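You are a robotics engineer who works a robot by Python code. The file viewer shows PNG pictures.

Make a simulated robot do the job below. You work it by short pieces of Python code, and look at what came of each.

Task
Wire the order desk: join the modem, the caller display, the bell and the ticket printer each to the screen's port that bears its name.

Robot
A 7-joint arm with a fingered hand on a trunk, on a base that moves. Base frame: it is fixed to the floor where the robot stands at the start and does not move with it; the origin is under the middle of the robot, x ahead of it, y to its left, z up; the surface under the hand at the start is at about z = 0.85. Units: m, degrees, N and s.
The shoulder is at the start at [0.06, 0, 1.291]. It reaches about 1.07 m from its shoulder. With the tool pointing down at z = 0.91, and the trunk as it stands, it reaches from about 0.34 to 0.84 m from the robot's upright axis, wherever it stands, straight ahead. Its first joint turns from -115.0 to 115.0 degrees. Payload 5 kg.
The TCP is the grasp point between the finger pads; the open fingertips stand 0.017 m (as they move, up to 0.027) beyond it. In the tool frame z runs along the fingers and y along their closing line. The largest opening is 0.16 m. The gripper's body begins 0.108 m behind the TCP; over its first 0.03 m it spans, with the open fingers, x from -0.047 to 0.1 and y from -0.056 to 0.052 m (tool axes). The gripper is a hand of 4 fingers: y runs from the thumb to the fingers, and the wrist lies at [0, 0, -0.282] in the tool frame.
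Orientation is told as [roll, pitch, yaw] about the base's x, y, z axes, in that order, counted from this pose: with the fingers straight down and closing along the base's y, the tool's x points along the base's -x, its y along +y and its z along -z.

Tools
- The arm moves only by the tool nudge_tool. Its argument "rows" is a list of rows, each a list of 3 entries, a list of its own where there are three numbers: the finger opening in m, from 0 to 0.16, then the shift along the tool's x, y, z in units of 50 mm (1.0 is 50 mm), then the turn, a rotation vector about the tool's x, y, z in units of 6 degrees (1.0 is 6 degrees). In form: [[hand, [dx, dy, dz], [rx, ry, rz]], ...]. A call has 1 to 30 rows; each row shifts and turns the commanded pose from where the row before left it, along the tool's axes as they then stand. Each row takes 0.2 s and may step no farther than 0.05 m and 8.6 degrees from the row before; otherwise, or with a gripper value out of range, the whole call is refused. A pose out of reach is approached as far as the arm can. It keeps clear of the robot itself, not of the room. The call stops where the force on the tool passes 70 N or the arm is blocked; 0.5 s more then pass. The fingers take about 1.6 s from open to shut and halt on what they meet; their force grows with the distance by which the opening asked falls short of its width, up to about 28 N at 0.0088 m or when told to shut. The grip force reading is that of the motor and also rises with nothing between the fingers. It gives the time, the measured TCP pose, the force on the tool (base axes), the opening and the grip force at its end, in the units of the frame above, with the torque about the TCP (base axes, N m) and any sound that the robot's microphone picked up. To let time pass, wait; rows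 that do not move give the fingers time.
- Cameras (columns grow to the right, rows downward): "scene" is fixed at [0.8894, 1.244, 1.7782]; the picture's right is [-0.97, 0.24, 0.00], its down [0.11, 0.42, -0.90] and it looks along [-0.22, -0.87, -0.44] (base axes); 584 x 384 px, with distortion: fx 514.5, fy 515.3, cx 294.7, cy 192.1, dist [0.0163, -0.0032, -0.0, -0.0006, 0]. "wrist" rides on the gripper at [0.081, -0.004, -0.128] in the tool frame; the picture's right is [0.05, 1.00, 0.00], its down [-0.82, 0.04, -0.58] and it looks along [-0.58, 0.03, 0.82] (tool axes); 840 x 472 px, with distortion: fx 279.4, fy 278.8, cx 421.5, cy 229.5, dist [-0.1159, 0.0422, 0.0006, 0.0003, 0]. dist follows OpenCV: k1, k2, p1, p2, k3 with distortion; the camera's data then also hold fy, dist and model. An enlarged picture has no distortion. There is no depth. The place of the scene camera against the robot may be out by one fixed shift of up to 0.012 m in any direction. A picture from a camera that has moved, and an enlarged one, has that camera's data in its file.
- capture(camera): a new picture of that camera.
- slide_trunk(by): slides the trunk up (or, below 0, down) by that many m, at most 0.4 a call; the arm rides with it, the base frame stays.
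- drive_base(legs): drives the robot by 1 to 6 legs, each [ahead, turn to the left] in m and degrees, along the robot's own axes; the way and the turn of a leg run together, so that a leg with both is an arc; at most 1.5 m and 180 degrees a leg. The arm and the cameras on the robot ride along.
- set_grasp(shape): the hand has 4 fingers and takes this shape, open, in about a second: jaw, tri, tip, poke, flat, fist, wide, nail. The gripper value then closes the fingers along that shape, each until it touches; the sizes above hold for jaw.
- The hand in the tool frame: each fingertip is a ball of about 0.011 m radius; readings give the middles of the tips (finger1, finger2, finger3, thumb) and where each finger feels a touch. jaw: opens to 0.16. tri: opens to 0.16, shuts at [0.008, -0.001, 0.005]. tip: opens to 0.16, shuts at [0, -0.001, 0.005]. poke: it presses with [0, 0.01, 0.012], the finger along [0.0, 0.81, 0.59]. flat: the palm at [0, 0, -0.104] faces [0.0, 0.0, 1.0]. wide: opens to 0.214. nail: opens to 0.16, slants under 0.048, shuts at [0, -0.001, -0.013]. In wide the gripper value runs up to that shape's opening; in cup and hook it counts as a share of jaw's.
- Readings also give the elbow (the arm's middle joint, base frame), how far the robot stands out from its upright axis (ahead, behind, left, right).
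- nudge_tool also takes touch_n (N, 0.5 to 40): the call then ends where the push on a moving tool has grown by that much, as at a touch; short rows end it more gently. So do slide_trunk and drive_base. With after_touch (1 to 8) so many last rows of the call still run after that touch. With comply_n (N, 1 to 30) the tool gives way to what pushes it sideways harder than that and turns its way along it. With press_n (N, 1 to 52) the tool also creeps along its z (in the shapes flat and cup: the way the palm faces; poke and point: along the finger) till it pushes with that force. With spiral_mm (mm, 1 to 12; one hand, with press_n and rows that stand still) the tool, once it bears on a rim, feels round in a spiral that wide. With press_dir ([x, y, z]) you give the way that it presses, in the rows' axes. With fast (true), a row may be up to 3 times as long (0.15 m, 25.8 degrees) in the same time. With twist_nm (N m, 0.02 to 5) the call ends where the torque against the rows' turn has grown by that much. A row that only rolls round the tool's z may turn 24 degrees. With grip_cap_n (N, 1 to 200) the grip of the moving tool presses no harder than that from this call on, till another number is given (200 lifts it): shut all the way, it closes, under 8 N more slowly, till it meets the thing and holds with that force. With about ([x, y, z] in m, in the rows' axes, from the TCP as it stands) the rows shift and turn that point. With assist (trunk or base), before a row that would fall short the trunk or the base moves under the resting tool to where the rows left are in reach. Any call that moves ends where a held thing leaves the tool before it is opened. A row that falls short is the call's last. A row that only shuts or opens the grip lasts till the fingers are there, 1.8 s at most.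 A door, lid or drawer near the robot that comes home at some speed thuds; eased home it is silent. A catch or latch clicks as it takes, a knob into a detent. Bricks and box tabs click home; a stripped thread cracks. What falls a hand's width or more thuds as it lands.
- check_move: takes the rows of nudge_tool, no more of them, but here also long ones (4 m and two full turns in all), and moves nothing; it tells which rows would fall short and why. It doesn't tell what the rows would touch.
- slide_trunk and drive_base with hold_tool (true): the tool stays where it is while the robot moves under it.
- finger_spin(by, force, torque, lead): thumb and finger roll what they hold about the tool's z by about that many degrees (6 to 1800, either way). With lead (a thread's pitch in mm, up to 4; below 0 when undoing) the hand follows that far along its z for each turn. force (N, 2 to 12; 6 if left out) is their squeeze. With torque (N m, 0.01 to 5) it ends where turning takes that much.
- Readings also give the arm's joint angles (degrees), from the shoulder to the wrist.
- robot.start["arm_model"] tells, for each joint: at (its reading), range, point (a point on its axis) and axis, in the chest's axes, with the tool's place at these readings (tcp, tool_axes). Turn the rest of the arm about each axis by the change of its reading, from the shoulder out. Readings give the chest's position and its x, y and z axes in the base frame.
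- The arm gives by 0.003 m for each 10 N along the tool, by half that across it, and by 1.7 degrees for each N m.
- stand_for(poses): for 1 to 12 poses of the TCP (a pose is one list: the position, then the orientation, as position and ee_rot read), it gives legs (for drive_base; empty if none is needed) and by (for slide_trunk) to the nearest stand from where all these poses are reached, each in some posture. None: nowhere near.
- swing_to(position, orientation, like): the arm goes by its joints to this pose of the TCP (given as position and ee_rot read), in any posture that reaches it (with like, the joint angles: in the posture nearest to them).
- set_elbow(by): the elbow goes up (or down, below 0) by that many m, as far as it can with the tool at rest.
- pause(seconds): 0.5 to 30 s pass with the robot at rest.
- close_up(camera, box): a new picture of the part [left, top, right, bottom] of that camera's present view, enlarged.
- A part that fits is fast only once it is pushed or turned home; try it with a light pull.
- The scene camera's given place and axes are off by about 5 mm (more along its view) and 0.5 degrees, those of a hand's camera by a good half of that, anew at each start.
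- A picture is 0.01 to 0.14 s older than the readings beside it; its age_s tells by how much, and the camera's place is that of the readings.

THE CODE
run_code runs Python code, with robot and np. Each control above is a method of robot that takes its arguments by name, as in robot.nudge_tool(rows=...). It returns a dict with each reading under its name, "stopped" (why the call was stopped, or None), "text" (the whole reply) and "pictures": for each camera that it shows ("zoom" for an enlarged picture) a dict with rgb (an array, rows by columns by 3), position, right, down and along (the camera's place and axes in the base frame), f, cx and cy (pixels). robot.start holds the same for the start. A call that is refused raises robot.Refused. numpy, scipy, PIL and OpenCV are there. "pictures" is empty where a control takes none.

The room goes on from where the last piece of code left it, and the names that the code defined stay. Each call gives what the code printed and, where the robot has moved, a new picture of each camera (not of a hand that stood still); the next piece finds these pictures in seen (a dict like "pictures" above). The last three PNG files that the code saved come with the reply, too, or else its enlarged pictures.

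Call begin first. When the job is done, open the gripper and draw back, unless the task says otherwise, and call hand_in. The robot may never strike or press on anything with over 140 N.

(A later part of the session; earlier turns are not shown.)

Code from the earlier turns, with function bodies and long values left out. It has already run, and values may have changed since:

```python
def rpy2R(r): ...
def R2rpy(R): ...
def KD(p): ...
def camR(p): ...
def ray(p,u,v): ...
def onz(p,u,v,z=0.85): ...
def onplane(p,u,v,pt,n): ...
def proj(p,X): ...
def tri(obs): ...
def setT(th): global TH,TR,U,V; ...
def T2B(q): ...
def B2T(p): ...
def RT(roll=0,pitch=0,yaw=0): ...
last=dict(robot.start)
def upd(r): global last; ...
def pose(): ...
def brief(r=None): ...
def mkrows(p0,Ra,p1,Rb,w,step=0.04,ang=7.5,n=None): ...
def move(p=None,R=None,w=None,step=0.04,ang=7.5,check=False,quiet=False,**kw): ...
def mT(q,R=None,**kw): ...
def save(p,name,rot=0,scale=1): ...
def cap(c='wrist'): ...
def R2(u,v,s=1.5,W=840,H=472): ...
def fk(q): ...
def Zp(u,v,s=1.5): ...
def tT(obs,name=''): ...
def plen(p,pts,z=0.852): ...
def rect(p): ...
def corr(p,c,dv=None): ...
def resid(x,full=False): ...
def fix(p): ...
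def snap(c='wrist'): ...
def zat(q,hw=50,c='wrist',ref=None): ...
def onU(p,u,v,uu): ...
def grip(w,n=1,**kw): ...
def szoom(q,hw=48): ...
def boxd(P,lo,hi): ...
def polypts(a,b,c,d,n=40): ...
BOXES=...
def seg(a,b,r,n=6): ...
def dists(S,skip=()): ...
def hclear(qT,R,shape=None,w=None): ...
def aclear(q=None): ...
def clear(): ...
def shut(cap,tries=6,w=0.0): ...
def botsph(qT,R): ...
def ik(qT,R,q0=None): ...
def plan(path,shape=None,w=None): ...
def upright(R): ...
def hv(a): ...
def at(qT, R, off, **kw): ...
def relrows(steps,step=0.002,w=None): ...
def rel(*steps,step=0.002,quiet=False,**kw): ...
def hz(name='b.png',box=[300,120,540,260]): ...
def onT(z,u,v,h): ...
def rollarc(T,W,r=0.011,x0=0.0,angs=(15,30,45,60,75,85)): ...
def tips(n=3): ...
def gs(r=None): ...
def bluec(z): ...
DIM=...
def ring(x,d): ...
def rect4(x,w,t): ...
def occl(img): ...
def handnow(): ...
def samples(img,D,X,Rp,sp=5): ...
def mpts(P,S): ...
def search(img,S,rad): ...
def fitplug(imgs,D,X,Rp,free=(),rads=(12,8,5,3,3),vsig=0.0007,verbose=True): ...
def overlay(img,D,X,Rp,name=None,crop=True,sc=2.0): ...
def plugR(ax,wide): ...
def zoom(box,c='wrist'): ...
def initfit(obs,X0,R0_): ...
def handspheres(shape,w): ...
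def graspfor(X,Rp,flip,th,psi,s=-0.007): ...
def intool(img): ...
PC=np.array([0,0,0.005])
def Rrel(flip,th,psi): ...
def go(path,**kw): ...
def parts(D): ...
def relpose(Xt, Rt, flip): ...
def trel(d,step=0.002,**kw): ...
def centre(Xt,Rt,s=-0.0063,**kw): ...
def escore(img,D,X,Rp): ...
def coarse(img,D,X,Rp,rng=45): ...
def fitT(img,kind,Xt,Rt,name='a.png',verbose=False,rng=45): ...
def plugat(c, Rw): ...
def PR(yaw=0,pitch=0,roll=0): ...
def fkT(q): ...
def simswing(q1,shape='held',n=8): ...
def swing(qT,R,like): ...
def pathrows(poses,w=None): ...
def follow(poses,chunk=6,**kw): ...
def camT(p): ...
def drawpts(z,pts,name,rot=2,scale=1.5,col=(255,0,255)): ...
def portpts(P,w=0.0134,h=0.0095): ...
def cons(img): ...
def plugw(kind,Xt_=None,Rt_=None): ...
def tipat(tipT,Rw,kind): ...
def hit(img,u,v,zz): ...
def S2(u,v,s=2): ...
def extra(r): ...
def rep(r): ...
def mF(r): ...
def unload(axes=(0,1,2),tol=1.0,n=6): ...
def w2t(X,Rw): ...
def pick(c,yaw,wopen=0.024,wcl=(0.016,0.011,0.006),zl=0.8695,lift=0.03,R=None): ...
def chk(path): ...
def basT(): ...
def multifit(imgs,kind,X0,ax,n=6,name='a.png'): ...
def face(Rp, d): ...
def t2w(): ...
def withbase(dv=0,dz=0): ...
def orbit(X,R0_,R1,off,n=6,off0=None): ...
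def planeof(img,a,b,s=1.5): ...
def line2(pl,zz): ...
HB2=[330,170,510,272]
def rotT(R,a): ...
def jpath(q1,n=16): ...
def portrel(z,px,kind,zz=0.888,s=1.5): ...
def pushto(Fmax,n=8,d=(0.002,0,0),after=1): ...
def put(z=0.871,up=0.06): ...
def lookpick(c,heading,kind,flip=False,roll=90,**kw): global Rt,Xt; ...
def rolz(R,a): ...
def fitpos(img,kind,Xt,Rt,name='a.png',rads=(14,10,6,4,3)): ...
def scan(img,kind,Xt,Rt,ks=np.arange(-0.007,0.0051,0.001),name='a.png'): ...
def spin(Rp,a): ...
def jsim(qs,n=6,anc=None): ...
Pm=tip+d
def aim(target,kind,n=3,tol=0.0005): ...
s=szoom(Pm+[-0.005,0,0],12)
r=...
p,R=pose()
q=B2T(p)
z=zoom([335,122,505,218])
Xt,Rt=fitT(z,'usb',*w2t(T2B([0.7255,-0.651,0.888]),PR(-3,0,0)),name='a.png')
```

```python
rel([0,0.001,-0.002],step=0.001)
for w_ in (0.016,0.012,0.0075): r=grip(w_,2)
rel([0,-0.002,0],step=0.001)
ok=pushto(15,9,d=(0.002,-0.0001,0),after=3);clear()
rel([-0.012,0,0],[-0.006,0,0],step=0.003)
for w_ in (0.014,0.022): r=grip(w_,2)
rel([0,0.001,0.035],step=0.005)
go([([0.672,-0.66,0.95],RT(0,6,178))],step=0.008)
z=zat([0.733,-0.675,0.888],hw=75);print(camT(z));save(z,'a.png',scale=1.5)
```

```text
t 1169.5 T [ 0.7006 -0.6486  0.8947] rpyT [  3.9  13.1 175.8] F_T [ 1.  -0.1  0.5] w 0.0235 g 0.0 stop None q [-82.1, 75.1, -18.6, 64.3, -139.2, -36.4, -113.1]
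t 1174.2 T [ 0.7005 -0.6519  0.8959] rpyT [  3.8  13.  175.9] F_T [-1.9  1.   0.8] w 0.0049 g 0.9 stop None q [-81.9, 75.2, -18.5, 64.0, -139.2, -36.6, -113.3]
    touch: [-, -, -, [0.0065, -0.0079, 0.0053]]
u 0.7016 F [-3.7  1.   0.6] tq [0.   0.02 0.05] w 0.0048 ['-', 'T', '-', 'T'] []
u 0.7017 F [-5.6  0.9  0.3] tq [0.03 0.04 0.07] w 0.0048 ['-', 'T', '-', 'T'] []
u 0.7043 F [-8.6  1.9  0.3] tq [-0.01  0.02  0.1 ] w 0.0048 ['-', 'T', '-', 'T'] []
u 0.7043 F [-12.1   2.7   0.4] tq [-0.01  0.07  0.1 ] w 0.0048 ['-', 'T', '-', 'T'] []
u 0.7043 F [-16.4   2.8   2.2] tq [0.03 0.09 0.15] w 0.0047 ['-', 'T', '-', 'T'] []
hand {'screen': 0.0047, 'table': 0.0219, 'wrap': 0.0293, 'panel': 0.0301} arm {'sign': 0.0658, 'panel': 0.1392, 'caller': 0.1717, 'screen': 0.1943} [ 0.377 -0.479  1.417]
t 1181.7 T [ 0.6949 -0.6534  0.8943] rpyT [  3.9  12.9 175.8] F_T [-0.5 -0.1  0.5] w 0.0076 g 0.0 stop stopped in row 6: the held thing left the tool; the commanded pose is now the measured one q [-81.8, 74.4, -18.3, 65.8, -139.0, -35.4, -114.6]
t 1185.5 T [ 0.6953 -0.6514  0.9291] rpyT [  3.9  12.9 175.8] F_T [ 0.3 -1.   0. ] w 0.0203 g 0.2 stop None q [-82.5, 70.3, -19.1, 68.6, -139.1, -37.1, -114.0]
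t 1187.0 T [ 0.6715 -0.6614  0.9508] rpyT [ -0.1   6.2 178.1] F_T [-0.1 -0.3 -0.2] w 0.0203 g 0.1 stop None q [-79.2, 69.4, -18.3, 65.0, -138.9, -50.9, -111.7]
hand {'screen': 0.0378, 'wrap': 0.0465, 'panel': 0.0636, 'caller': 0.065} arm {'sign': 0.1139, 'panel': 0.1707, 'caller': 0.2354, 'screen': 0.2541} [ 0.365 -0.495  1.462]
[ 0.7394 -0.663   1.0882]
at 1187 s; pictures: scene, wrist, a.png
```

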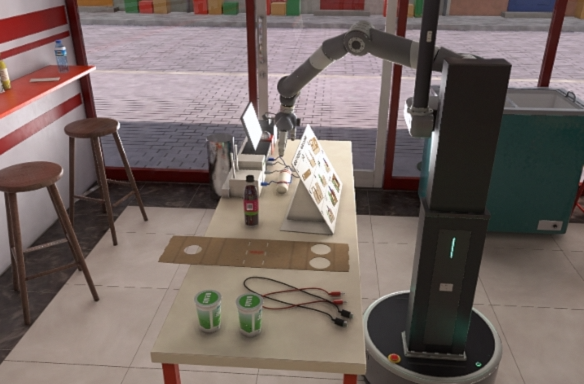

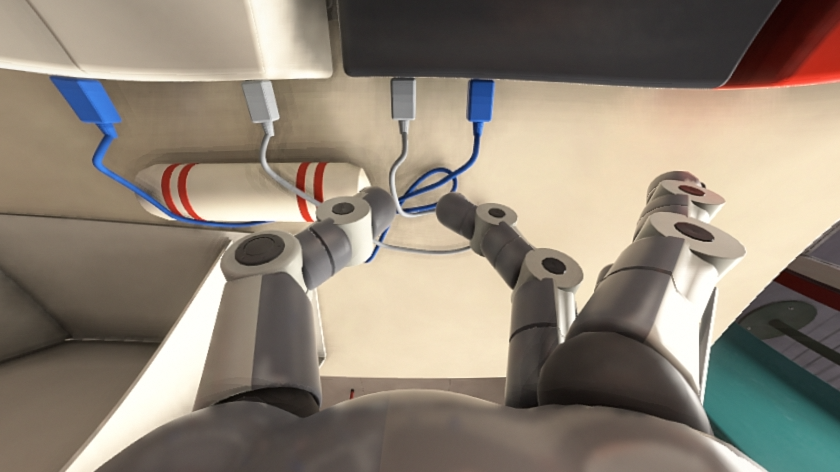

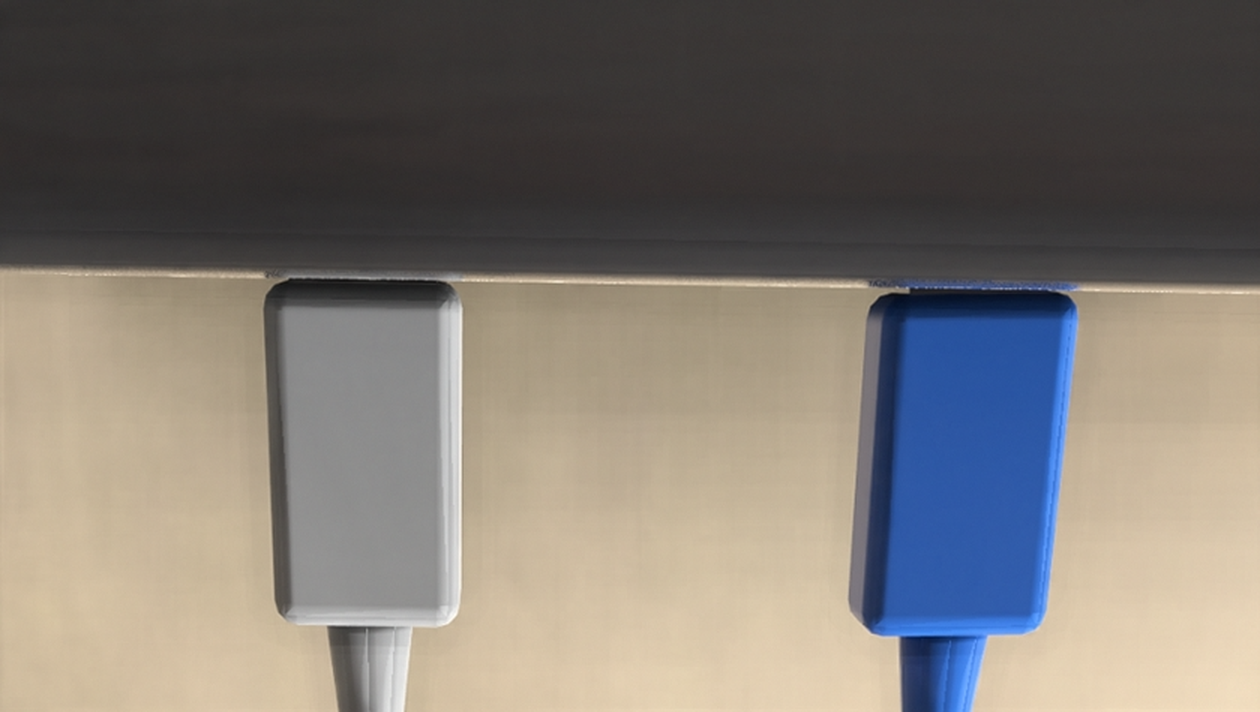

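```python
ok=go([([0.62,-0.72,1.0],RT(0,0,178)),([0.48,-0.80,1.10],RT(0,0,178)),([0.45,-0.80,1.27],RT(0,0,178))],step=0.03)
qt,e=ik([0.45,-0.75,1.28],RT(0,0,150),[-45,40,10,75,-20,70,90]);print(qt.round(0),e)
jsim([qt],n=8)
```

```text
t 1188.2 T [ 0.6208 -0.7189  0.9994] rpyT [  0.1   0.1 178.1] F_T [-0.5  0.3  0. ] w 0.0203 g 0.0 stop None q [-75.1, 65.2, -20.5, 65.9, -139.8, -61.7, -110.7]
hand {'screen': 0.1051, 'dome': 0.1077, 'panel': 0.1108, 'bell': 0.1126} arm {'sign': 0.1774, 'panel': 0.2162, 'caller': 0.3035, 'screen': 0.3078} [ 0.349 -0.519  1.489]
t 1190.1 T [ 0.4792 -0.8008  1.1002] rpyT [  0.1   0.2 178.1] F_T [-0.3  0.6  0.4] w 0.0203 g 0.1 stop None q [-67.5, 46.3, -23.6, 87.4, -142.1, -59.3, -126.5]
hand {'sign': 0.1846, 'table': 0.2306, 'printer': 0.2672, 'dome': 0.2695} arm {'sign': 0.3066, 'panel': 0.3905, 'dome': 0.4452, 'printer': 0.4557} [ 0.273 -0.542  1.602]
t 1191.8 T [ 0.4509 -0.8006  1.271 ] rpyT [ -0.2  -0.2 178. ] F_T [ 0.5 -0.3 -0.7] w 0.0203 g 0.1 stop None q [-68.2, 31.6, -26.4, 85.0, -142.9, -79.2, -116.8]
hand {'sign': 0.2759, 'panel': 0.3892, 'printer': 0.397, 'table': 0.4014} arm {'sign': 0.4483, 'panel': 0.5255, 'table': 0.5588, 'dome': 0.6051} [ 0.208 -0.513  1.672]
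[-43.  25.  14.  92. -28.  76.  66.] 0.0030567116008378232
[ 0.568 -0.799  1.292] [ 0.42 -0.01 -0.91] tip az -45 cord 0.491 ('sign', 0.2792) ('sign', 0.4431)
[ 0.646 -0.832  1.346] [ 0.7  -0.14 -0.71] tip az -91 cord 0.539 ('panel', 0.286) ('sign', 0.4389)
[ 0.669 -0.89   1.399] [ 0.78 -0.36 -0.52] tip az -128 cord 0.611 ('panel', 0.2735) ('sign', 0.4357)
[ 0.642 -0.947  1.42 ] [ 0.68 -0.58 -0.44] tip az -175 cord 0.664 ('panel', 0.2924) ('sign', 0.4335)
[ 0.583 -0.976  1.4  ] [ 0.47 -0.71 -0.52] tip az 93 cord 0.673 ('panel', 0.3335) ('sign', 0.4323)
[ 0.519 -0.953  1.35 ] [ 0.24 -0.66 -0.71] tip az 47 cord 0.637 ('sign', 0.3632) ('sign', 0.4321)
[ 0.471 -0.874  1.299] [ 0.07 -0.41 -0.91] tip az 10 cord 0.569 ('sign', 0.3187) ('sign', 0.4329)
[ 0.45 -0.75  1.28] [ 0. -0. -1.] tip az -30 cord 0.506 ('sign', 0.2461) ('sign', 0.4348)
at 1192 s; pictures: scene, wrist
```

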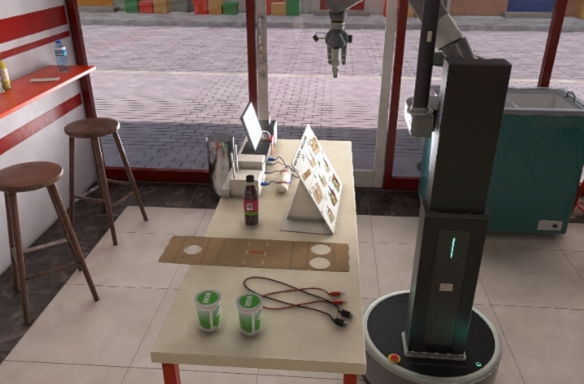

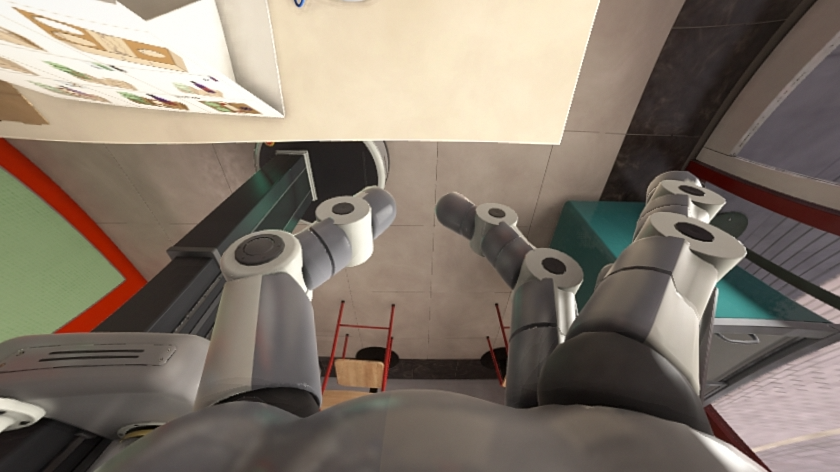

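```python
try:
    r=upd(robot.swing_to(position=list(T2B([0.45,-0.75,1.28])),orientation=list(R2rpy(RT(0,0,150))),like=list(qt)));brief(r)
except robot.Refused as e: print('REF',e)
print(last['text'])
```

```text
t 1200.0 T [ 0.4492 -0.7499  1.2794] rpyT [  0.1   0.  150.1] F_T [-0.2  0.2  0.8] w 0.0203 g 0.1 stop None q [-42.8, 24.7, 14.1, 91.7, -27.9, 76.0, 66.5]
t: 1200.0
position: [0.1895, -0.8533, 1.2794]
ee_rot: [0.1, 0.0, 131.7]
contact_force: [-0.1, 0.2, 0.8]
ft_torque: [-0.02, 0.0, 0.01]
width: 0.0203
gripper_force: 0.1
shape: tip
fingertips: [[0.0299, 0.1248, -0.0151], [-0.0003, 0.0229, 0.0076], [-0.0299, 0.1253, -0.0153], [0.0004, -0.0236, 0.004]]
joint angles: [-42.8, 24.7, 14.1, 91.7, -27.9, 76.0, 66.5]
elbow: [-0.0423, -0.5611, 1.6979]
trunk travel left (down, up): [-0.97, 0.02]
robot x, y, heading: [-0.112, -0.33, -109.0]
stands out: [0.538, 0.302, 0.555, 0.345]
chest position: [-0.11, -0.3299, 1.361]
chest axes: [[-0.3273, -0.9449, 0.0], [0.9449, -0.3273, -0.0001], [0.0001, -0.0001, 1.0]]
at 1200 s; pictures: scene, wrist
```

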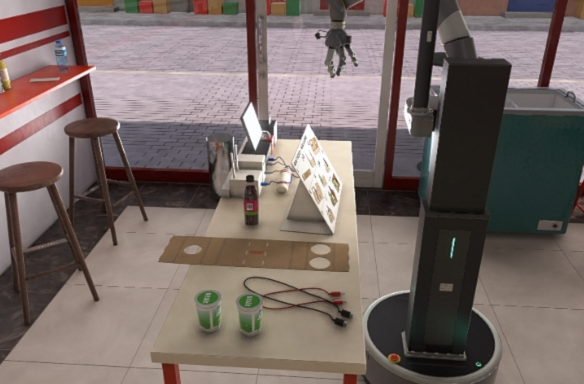

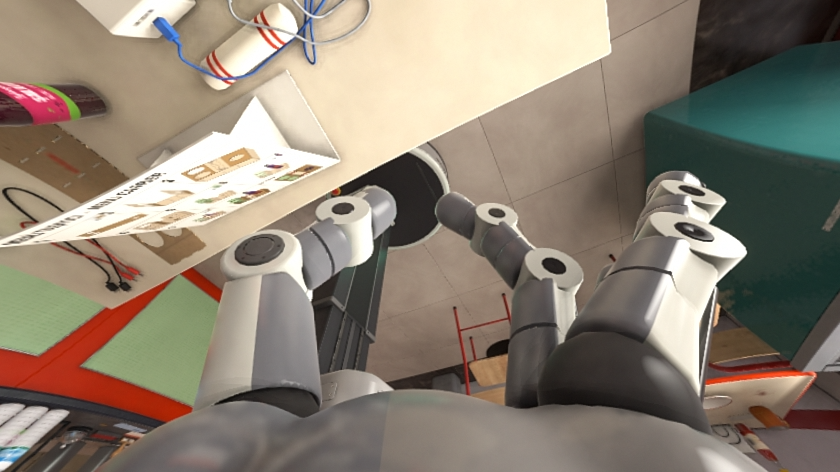

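```python
p=snap();print(hit(p,190,270,0),hit(p,220,292,0))
r=upd(robot.drive_base(legs=[[-0.40,0]]));brief(r);print(basT())
ok=go([([0.47,-0.05,1.28],RT(0,0,120))],step=0.04)
p=snap();save(p,'a.png',scale=1.5)
```

```text
[0.0751 1.3672 0.    ] [-0.1967  1.3571  0.    ]
t 1202.8 T [ 0.4546 -0.3574  1.2811] rpyT [  0.2   0.1 149.7] F_T [ 0.6 -0.2 -0.5] w 0.0203 g 0.1 stop None q [-42.8, 24.6, 14.1, 91.7, -27.9, 75.9, 66.5]
(array([0.004, 0.044]), -109.2)
t 1205.5 T [ 0.4705 -0.0496  1.2804] rpyT [ -0.1   0.  120.2] F_T [ 0.7  0.7 -0.4] w 0.0203 g 0.1 stop None q [-67.7, 11.2, 21.0, 111.0, -23.6, 68.8, 130.9]
hand {'sign': 0.1969, 'bottle': 0.3206, 'table': 0.4109, 'wrap': 0.5393} arm {'sign': 0.4067, 'bottle': 0.5152, 'table': 0.5552, 'ant': 0.6756} [ 0.113 -0.045  1.733]
at 1205 s; pictures: scene, wrist, a.png
```

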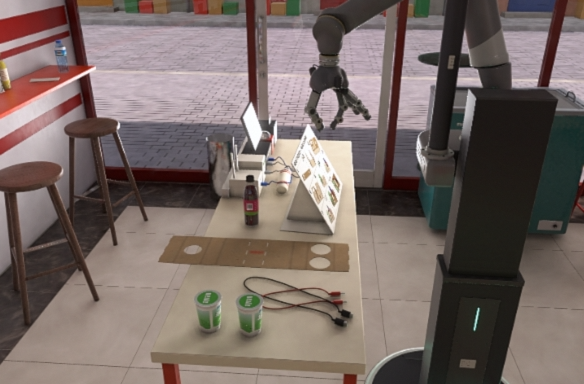

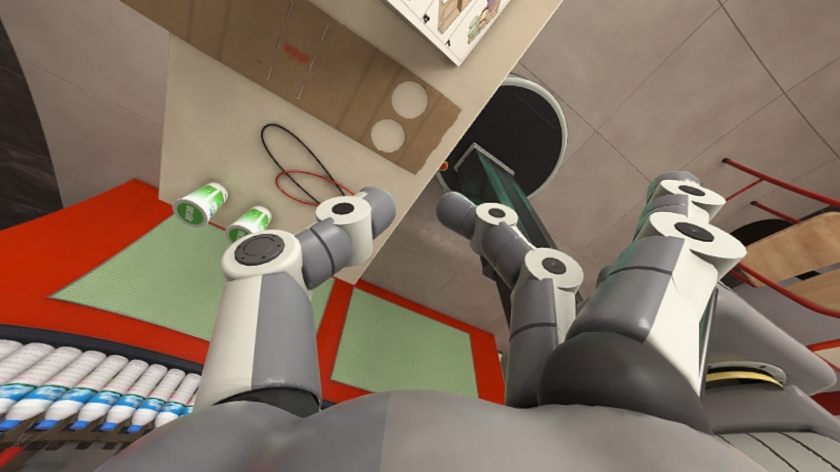

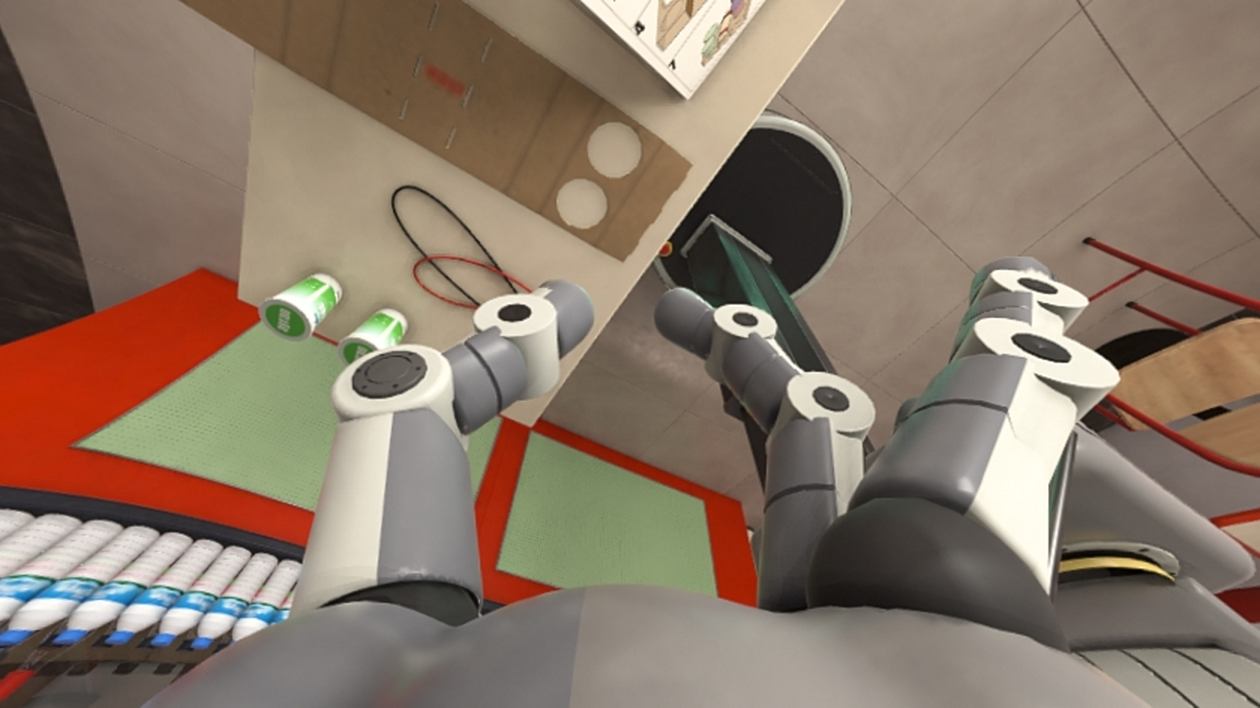

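```python
r=upd(robot.drive_base(legs=[[-0.42,0]]));brief(r);print(basT())
BOXES['cups']=([0.65,0.29,0.85],[0.86,0.46,0.96])
plan([([0.50,0.26,1.15],RT(0,0,180)),([0.53,0.26,1.06],RT(0,-10,180))])
ok=go([([0.50,0.26,1.15],RT(0,0,180)),([0.53,0.26,1.06],RT(0,-8,180))],step=0.04)
p=snap();save(p,'a.png',scale=1.5)
```

```text
t 1207.9 T [0.4765 0.3799 1.2804] rpyT [  0.    0.2 119.9] F_T [-0.5  0.7  0.2] w 0.0203 g 0.0 stop None q [-67.7, 11.2, 21.0, 111.0, -23.7, 68.7, 131.0]
(array([0.011, 0.474]), -109.6)
[0.5  0.26 1.15] err 0.0 [-50.  30.  29. 109. -33.  53.  74.] H {'cups': 0.2234, 'sign': 0.2706, 'table': 0.2805, 'bottle': 0.3422} A {'cups': 0.4309, 'sign': 0.4497, 'table': 0.5167, 'bottle': 0.5342}
[0.53 0.26 1.06] err 0.0 [-59.  47.  22.  94. -40.  62.  75.] H {'cups': 0.1418, 'table': 0.1899, 'sign': 0.2586, 'bottle': 0.3053} A {'cups': 0.3203, 'sign': 0.3893, 'table': 0.4224, 'bottle': 0.4528}
t 1210.8 T [0.5006 0.2584 1.1496] rpyT [ -0.1  -0.3 179.8] F_T [-0.3  0.   0.2] w 0.0203 g 0.1 stop None q [-53.5, 29.3, 24.4, 108.8, -30.3, 53.2, 71.6]
hand {'cups': 0.2227, 'sign': 0.2688, 'table': 0.28, 'bottle': 0.3405} arm {'cups': 0.4308, 'sign': 0.4481, 'table': 0.517, 'bottle': 0.5325} [0.197 0.292 1.681]
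t 1212.1 T [0.529  0.2621 1.0597] rpyT [  -0.1   -7.8 -179.8] F_T [ 0.   0.  -0.3] w 0.0203 g 0.0 stop None q [-61.3, 45.1, 19.3, 96.8, -36.0, 57.8, 74.1]
hand {'cups': 0.142, 'table': 0.1896, 'sign': 0.2608, 'bottle': 0.3078} arm {'cups': 0.3241, 'sign': 0.3912, 'table': 0.4242, 'bottle': 0.4572} [0.279 0.276 1.608]
at 1212 s; pictures: scene, wrist, a.png
```

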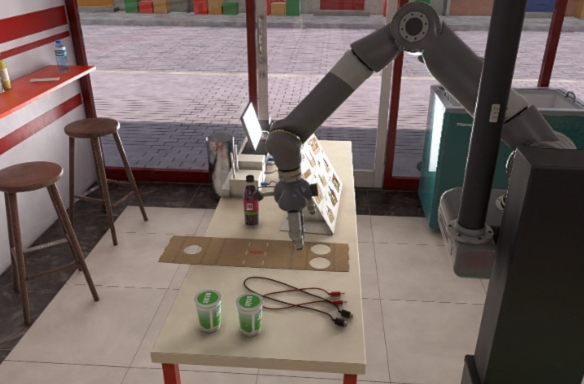

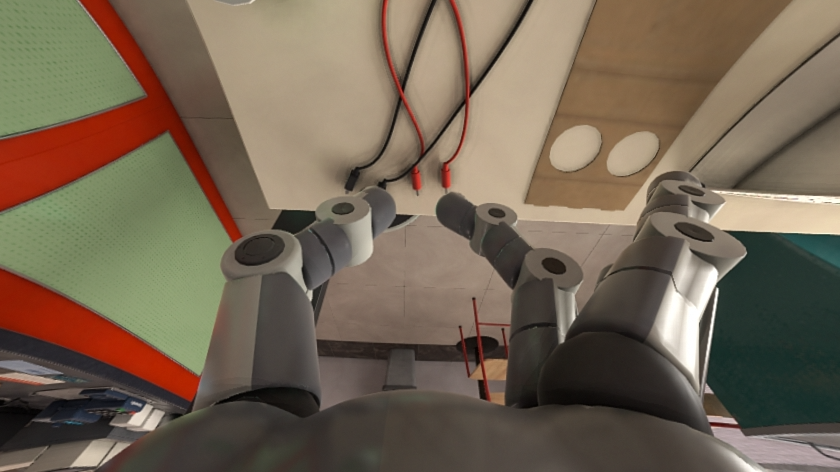

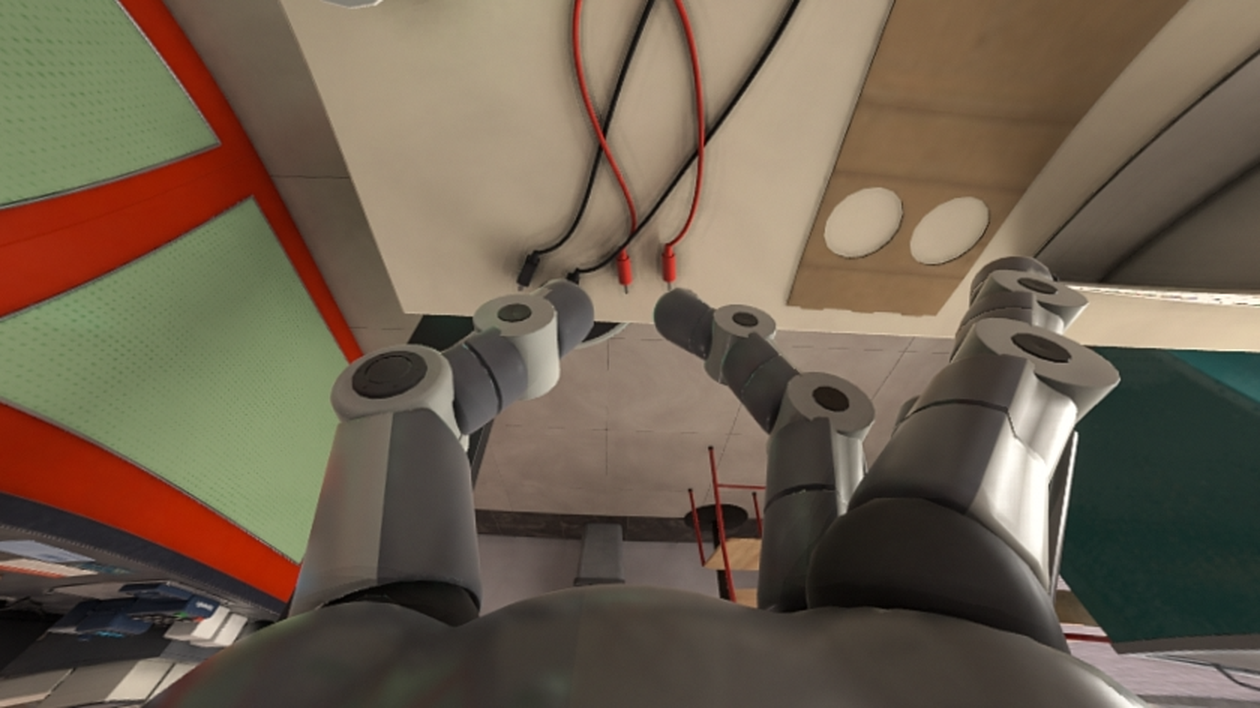

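```python
c1=hit(p,447,176,0.8563);c2=hit(p,417,179,0.8563);print(c1,c2)
zA=zat(c1,hw=40)
ok=go([([c1[0]+0.01,c1[1],0.98],RT(0,0,180)),([c1[0]+0.0,c1[1],0.92],RT(0,0,180))],step=0.02,w=0.03)
zB=zat(c1,hw=60);save(zB,'a.png',rot=2,scale=1.5)
```

```text
[0.4271 0.2195 0.8563] [0.4197 0.2594 0.8563]
t 1213.9 T [0.4386 0.2182 0.9803] rpyT [  0.   -0.2 180. ] F_T [-0.2  0.3  0.3] w 0.0294 g 0.1 stop None q [-53.5, 44.3, 14.8, 116.2, -34.3, 26.5, 82.1]
hand {'table': 0.1108, 'cups': 0.1857, 'sign': 0.2174, 'bottle': 0.3247} arm {'cups': 0.3117, 'sign': 0.3457, 'table': 0.348, 'bottle': 0.4369} [0.254 0.24  1.612]
t 1215.1 T [0.4285 0.2198 0.9202] rpyT [ -0.2   0.1 180. ] F_T [-0.6 -0.3 -0.2] w 0.0294 g 0.1 stop None q [-56.4, 51.5, 10.5, 115.3, -35.7, 18.1, 87.5]
hand {'table': 0.0506, 'cups': 0.154, 'sign': 0.2143, 'bottle': 0.333} arm {'cups': 0.2731, 'table': 0.288, 'sign': 0.3332, 'bottle': 0.4208} [0.285 0.234 1.572]
at 1215 s; pictures: scene, wrist, a.png
```

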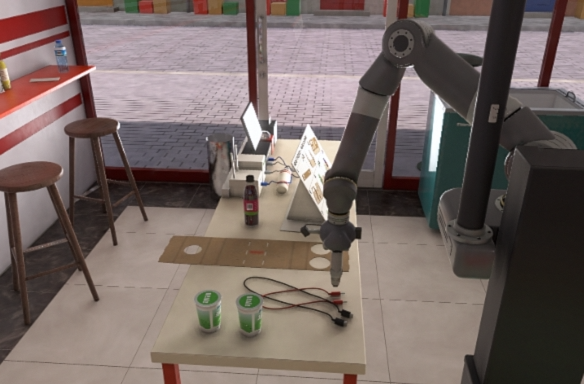

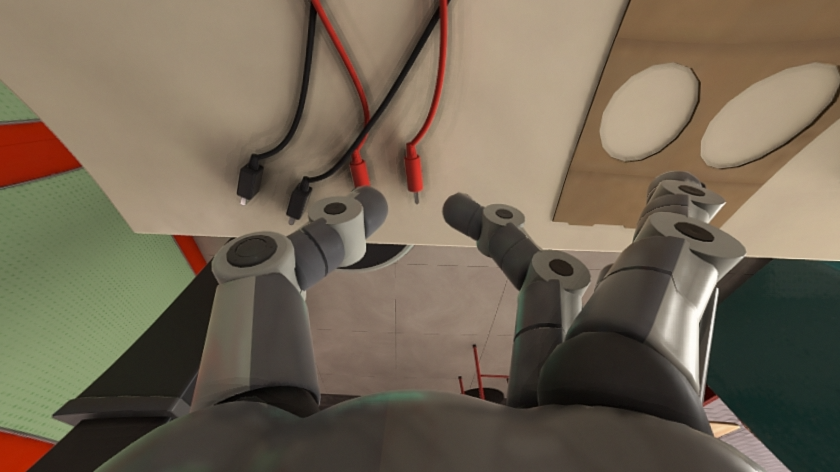

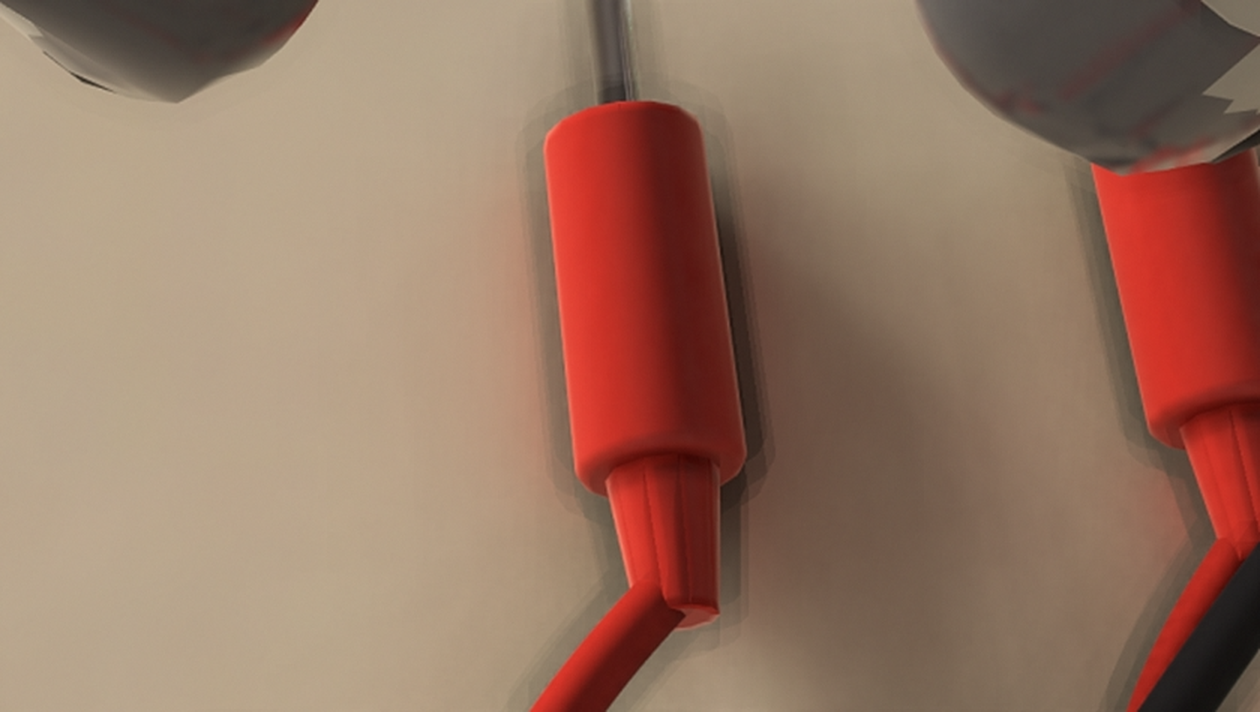

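```python
zB=zat(c1+[-0.003,0,0],hw=70)
X,Rp,Dn,dv=fitplug([zA,zB],DIM['jack'],T2B(c1),PR(183,0,0),rads=(25,15,8,5,3))
X,Rp,Dn,dv=fitplug([zA,zB],DIM['jack'],X,Rp,free=('L','W','bl','bw','k0','k1','kl'),rads=(8,5,3,3))
print(Dn,B2T(X),B2T(Rp[:,0]),dv);overlay(zB,Dn,X+dv[1],Rp,'a.png',sc=1.5);overlay(zA,Dn,X+dv[0],Rp,'b.png',sc=1.5);0
```

```text
fit T [0.4235 0.2206 0.8558] axis [-0.988 -0.151 -0.038] wide [ 0.155 -0.981 -0.118] n [155, 186] rms 0.97 sd deg [1.  0.3 0. ] dv [[-0.1, 0.1, 0.0], [0.1, -0.1, -0.0]]
fit T [0.422  0.2205 0.8533] axis [-0.989 -0.146  0.003] wide [ 0.146 -0.988 -0.053] n [157, 184] rms 0.75 sd deg [1.2 0.4 0. ] dv [[-0.2, 0.0, 0.2], [0.2, -0.0, -0.2]]
{'L': np.float64(25.642036649145137), 'W': np.float64(12.168987192506043), 'T': 12, 'r': 0.5, 'bl': np.float64(14.128700282923317), 'bw': np.float64(2.936203447109991), 'bt': 3.5, 'cl': 1.5, 'cw': 0.8, 'kl': np.float64(10.550198009731988), 'k0': np.float64(8.541676258911425), 'k1': np.float64(4.8808197533791695), 'round': 1} [0.422  0.2205 0.8533] [-0.9893 -0.1462  0.0027] [[-0.0002  0.      0.0002]
 [ 0.0002 -0.     -0.0002]]
at 1215 s; pictures: a.png, b.png
```

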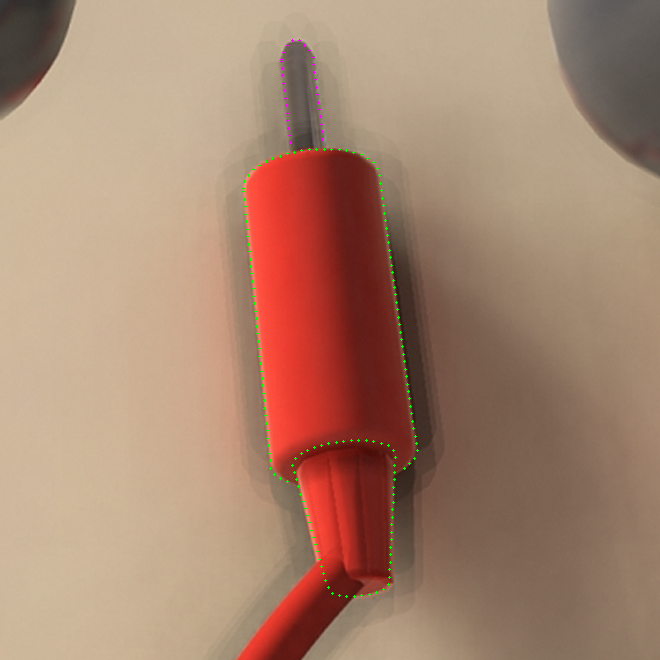

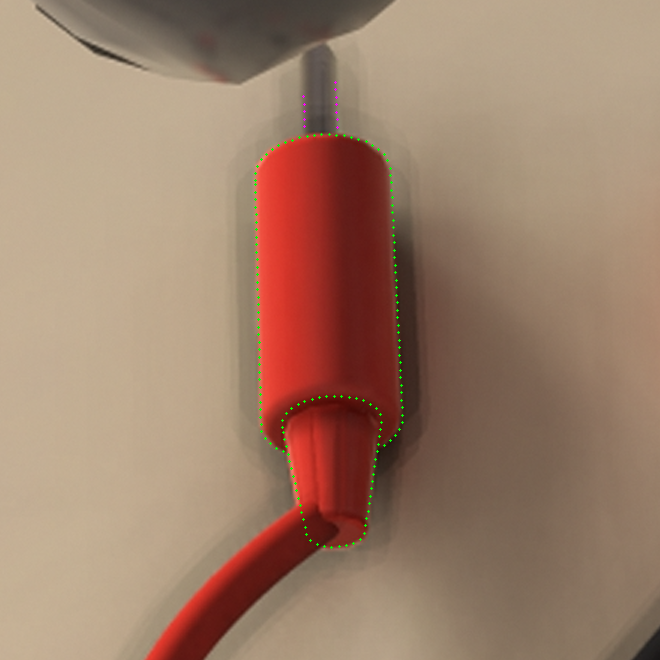

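```python
DIM['jack'].update(L=25.9,W=12,T=12,r=1.0,bl=14,bw=3.4,bt=3.4,k0=7.6,k1=5.1,kl=10)
X,Rp,Dn,dv=fitplug([zA,zB],DIM['jack'],T2B([0.4235,0.2205,0.856]),PR(188.5,0,0),rads=(8,5,3,3))
XR1,RR1=X,Rp
r=upd(robot.set_grasp(shape='nail'));print(r['fingertips'],r['width'])
r=grip(0.022,4);print(r['fingertips'],r['width'])
s=szoom(B2T(pose()[0]),40);save(s,'a.png',scale=1.5)
z=zoom([280,110,560,268]);save(z,'b.png',rot=0,scale=1.3)
```

```text
fit T [0.4232 0.2206 0.8554] axis [-0.989 -0.144 -0.038] wide [ 0.146 -0.987 -0.072] n [156, 186] rms 0.88 sd deg [1.2 0.2 0. ] dv [[-0.1, 0.1, -0.1], [0.1, -0.1, 0.1]]
[[0.0299, 0.1248, -0.0151], [-0.0001, 0.0891, 0.0071], [-0.0299, 0.1253, -0.0153], [-0.0004, -0.0883, 0.0061]] 0.1601
[[0.0299, 0.121, -0.0119], [0.0005, 0.0231, -0.0126], [-0.0299, 0.1253, -0.0153], [-0.0002, -0.0235, -0.0138]] 0.0221
at 1220 s; pictures: scene, wrist, a.png, b.png
```

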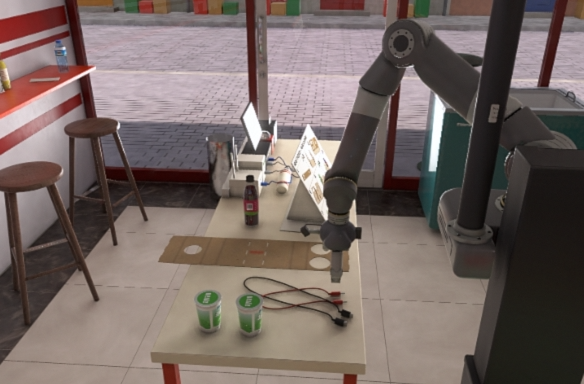

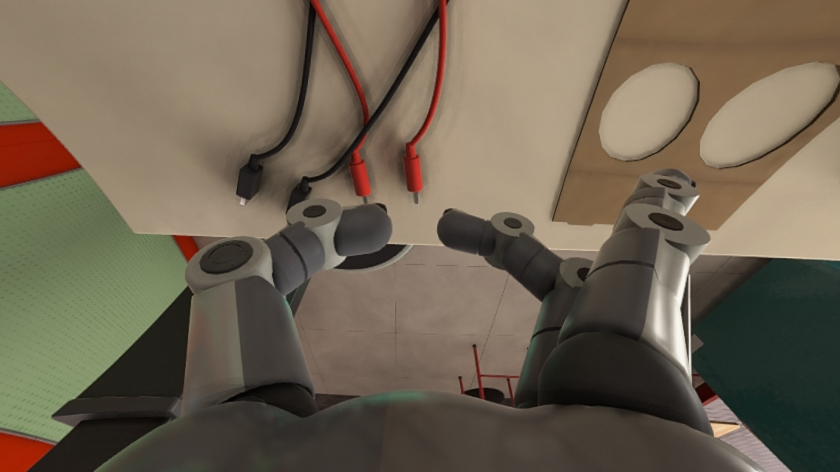

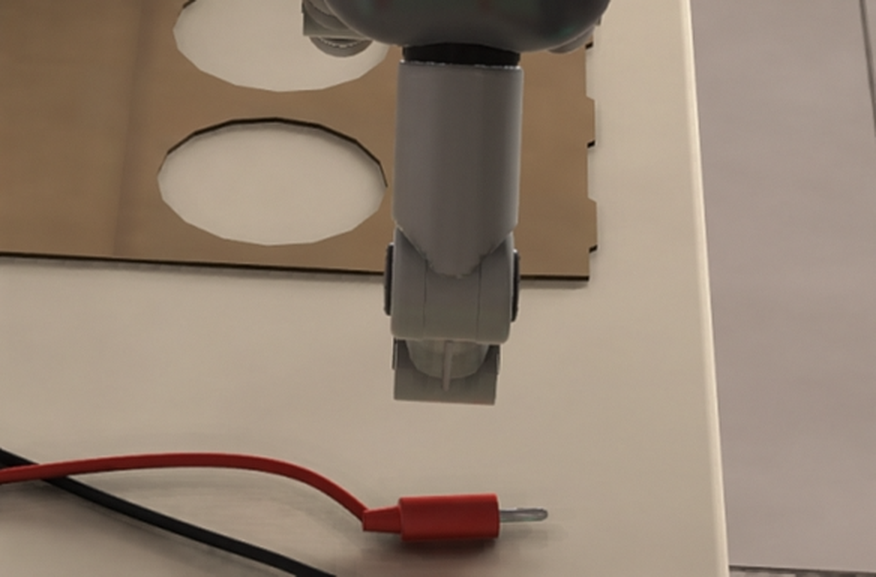

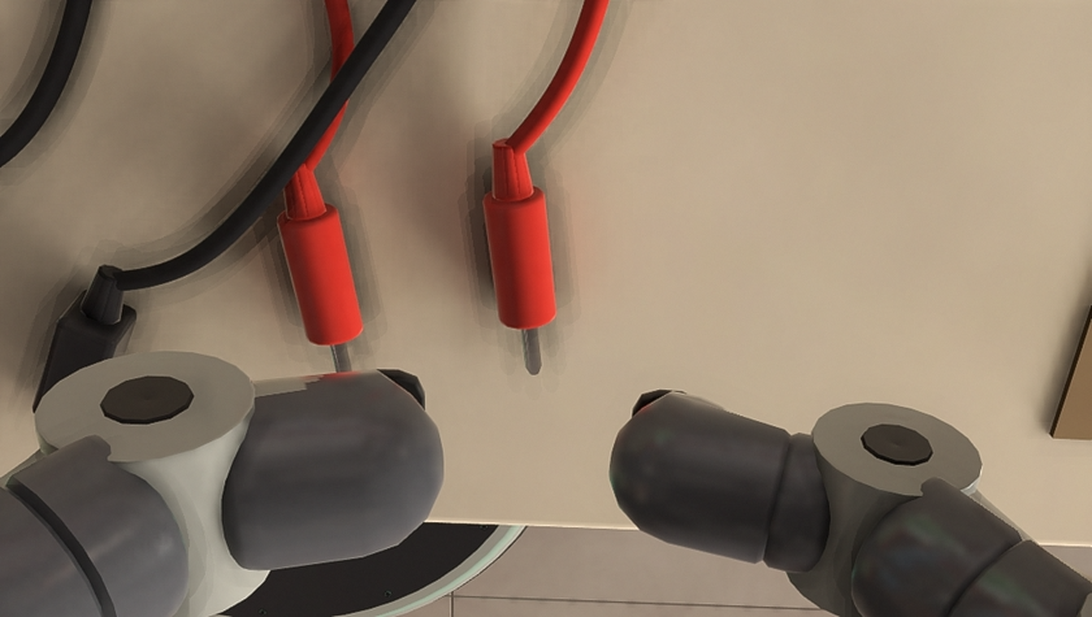

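```python
r=upd(robot.set_grasp(shape='tip'));r=grip(0.022,4);print(r['fingertips'])
c=B2T(XR1);h=188.3
R=RT(2,0,h);off=TR.T@R@PC
mT([c[0]-off[0],c[1]-off[1],0.885],R,step=0.01,quiet=True)
r=mT([c[0]-off[0],c[1]-off[1],0.8665],R,step=0.0015,touch_n=1.5)
z=zoom(HB2);Xt,Rt=fitT(z,'jack',*w2t(XR1,RR1),name='a.png');relpose(Xt,Rt,False);print(Xt)
```

```text
[[0.0304, 0.1251, -0.0153], [0.0008, 0.0213, 0.0062], [-0.0299, 0.1237, -0.0139], [-0.0001, -0.0244, 0.0042]]
t 1228.5 T [0.4224 0.2195 0.8697] rpyT [   2.2    0.  -171.7] F_T [0.2 0.2 1.7] w 0.0224 g 0.1 stop stopped in row 12: the force on the tool changed by as much as was asked; the commanded pose now lies on the row's line, as far along as the tool got q [-63.1, 57.8, 4.3, 113.5, -38.3, 10.7, 88.2]
    touch: [-, -, -, [0.0, -0.0263, 0.0186]]
score 0.81 pinch in plug mm [-0.   1.2 10.5] theta 1.0 psi -0.2 roll -2.2
[ 0.0001 -0.0015  0.0155]
at 1228 s; pictures: scene, wrist, a.png
```

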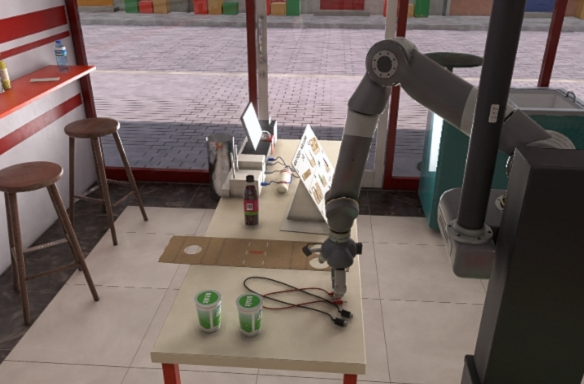

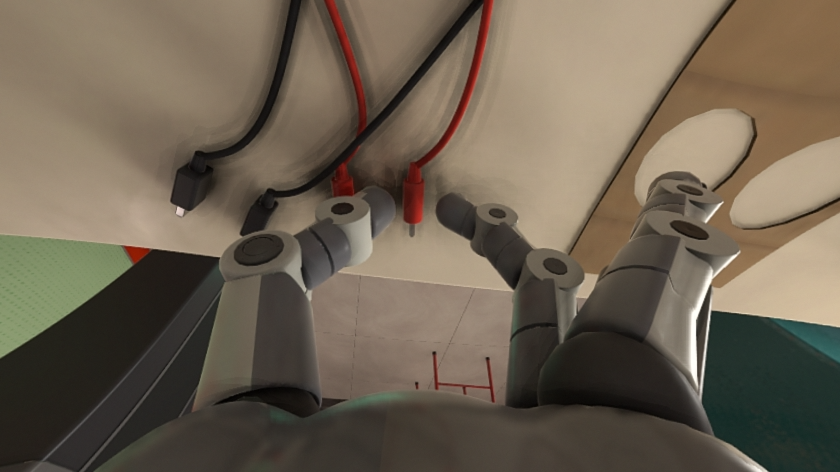

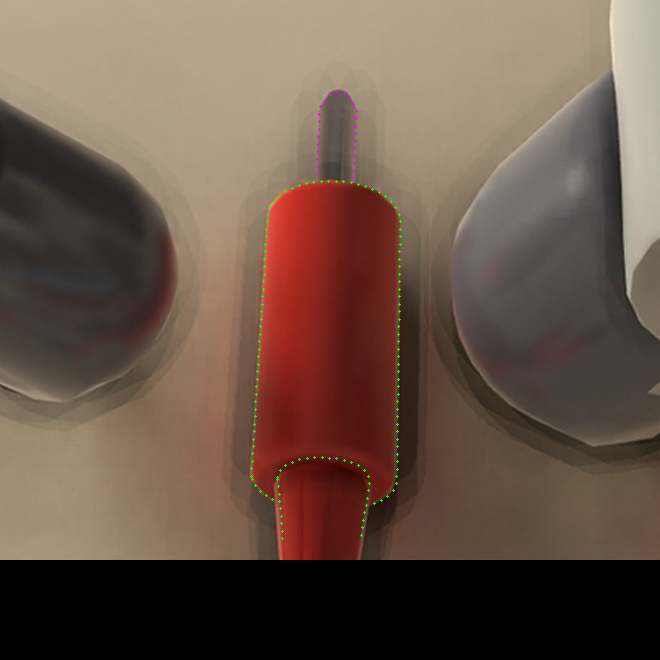

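```python
for w_ in (0.015,0.010): r=grip(w_,2)
r=shut(8,w=0.0)
z=zoom(HB2);Xa,Ra=fitT(z,'jack',Xt,Rt,name='a.png');relpose(Xa,Ra,False)
rel([0,0,0.008],step=0.002)
for i in range(3):
    z=zoom(HB2);Xb,Rb=fitT(z,'jack',Xa,Ra,name='b.png');relpose(Xb,Rb,False)
    r=upd(robot.pause(seconds=4));print(r['width'],r['gripper_force'],r['fingertips'][1],r['fingertips'][3])
s=szoom(B2T(pose()[0]),24);save(s,'c.png',scale=1.5)
```

```text
w 0.0007 g 5.3 tips [[0.0304, 0.1072, -0.0019], [0.0008, 0.009, 0.0049], [-0.0304, 0.1065, -0.0021], [-0.0006, -0.0118, 0.0036]] touch [None, [-0.0007, 0.0032, 0.0112], None, [-0.0002, -0.0037, 0.0095]] F [-0.3  0.3  4.7]
score 0.77 pinch in plug mm [ 0.5  0.1 10.4] theta 1.7 psi 0.8 roll -2.7
t 1239.8 T [0.4222 0.221  0.8771] rpyT [   2.2    0.  -171.7] F_T [-1.1 -0.6  0.2] w 0.0 g 7.8 stop stopped in row 4: the held thing left the tool; the commanded pose is now the measured one q [-62.9, 56.8, 4.5, 114.2, -38.1, 11.1, 87.9]
score 0.78 pinch in plug mm [ 0.5 -7.5 13.7] theta 1.3 psi -0.1 roll 28.0
0.0 8.2 [-0.0003, 0.0056, 0.0051] [-0.0003, -0.0094, 0.0033]
score 0.80 pinch in plug mm [-0.4  1.4 16.8] theta 2.2 psi 1.1 roll -4.7
0.0 8.0 [-0.0003, 0.0056, 0.0051] [-0.0003, -0.0094, 0.0033]
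score 0.80 pinch in plug mm [-0.3  0.7 16.5] theta 2.5 psi 1.1 roll -2.4
0.0 7.6 [-0.0003, 0.0056, 0.0051] [-0.0003, -0.0094, 0.0033]
at 1252 s; pictures: scene, wrist, a.png, b.png, c.png
```

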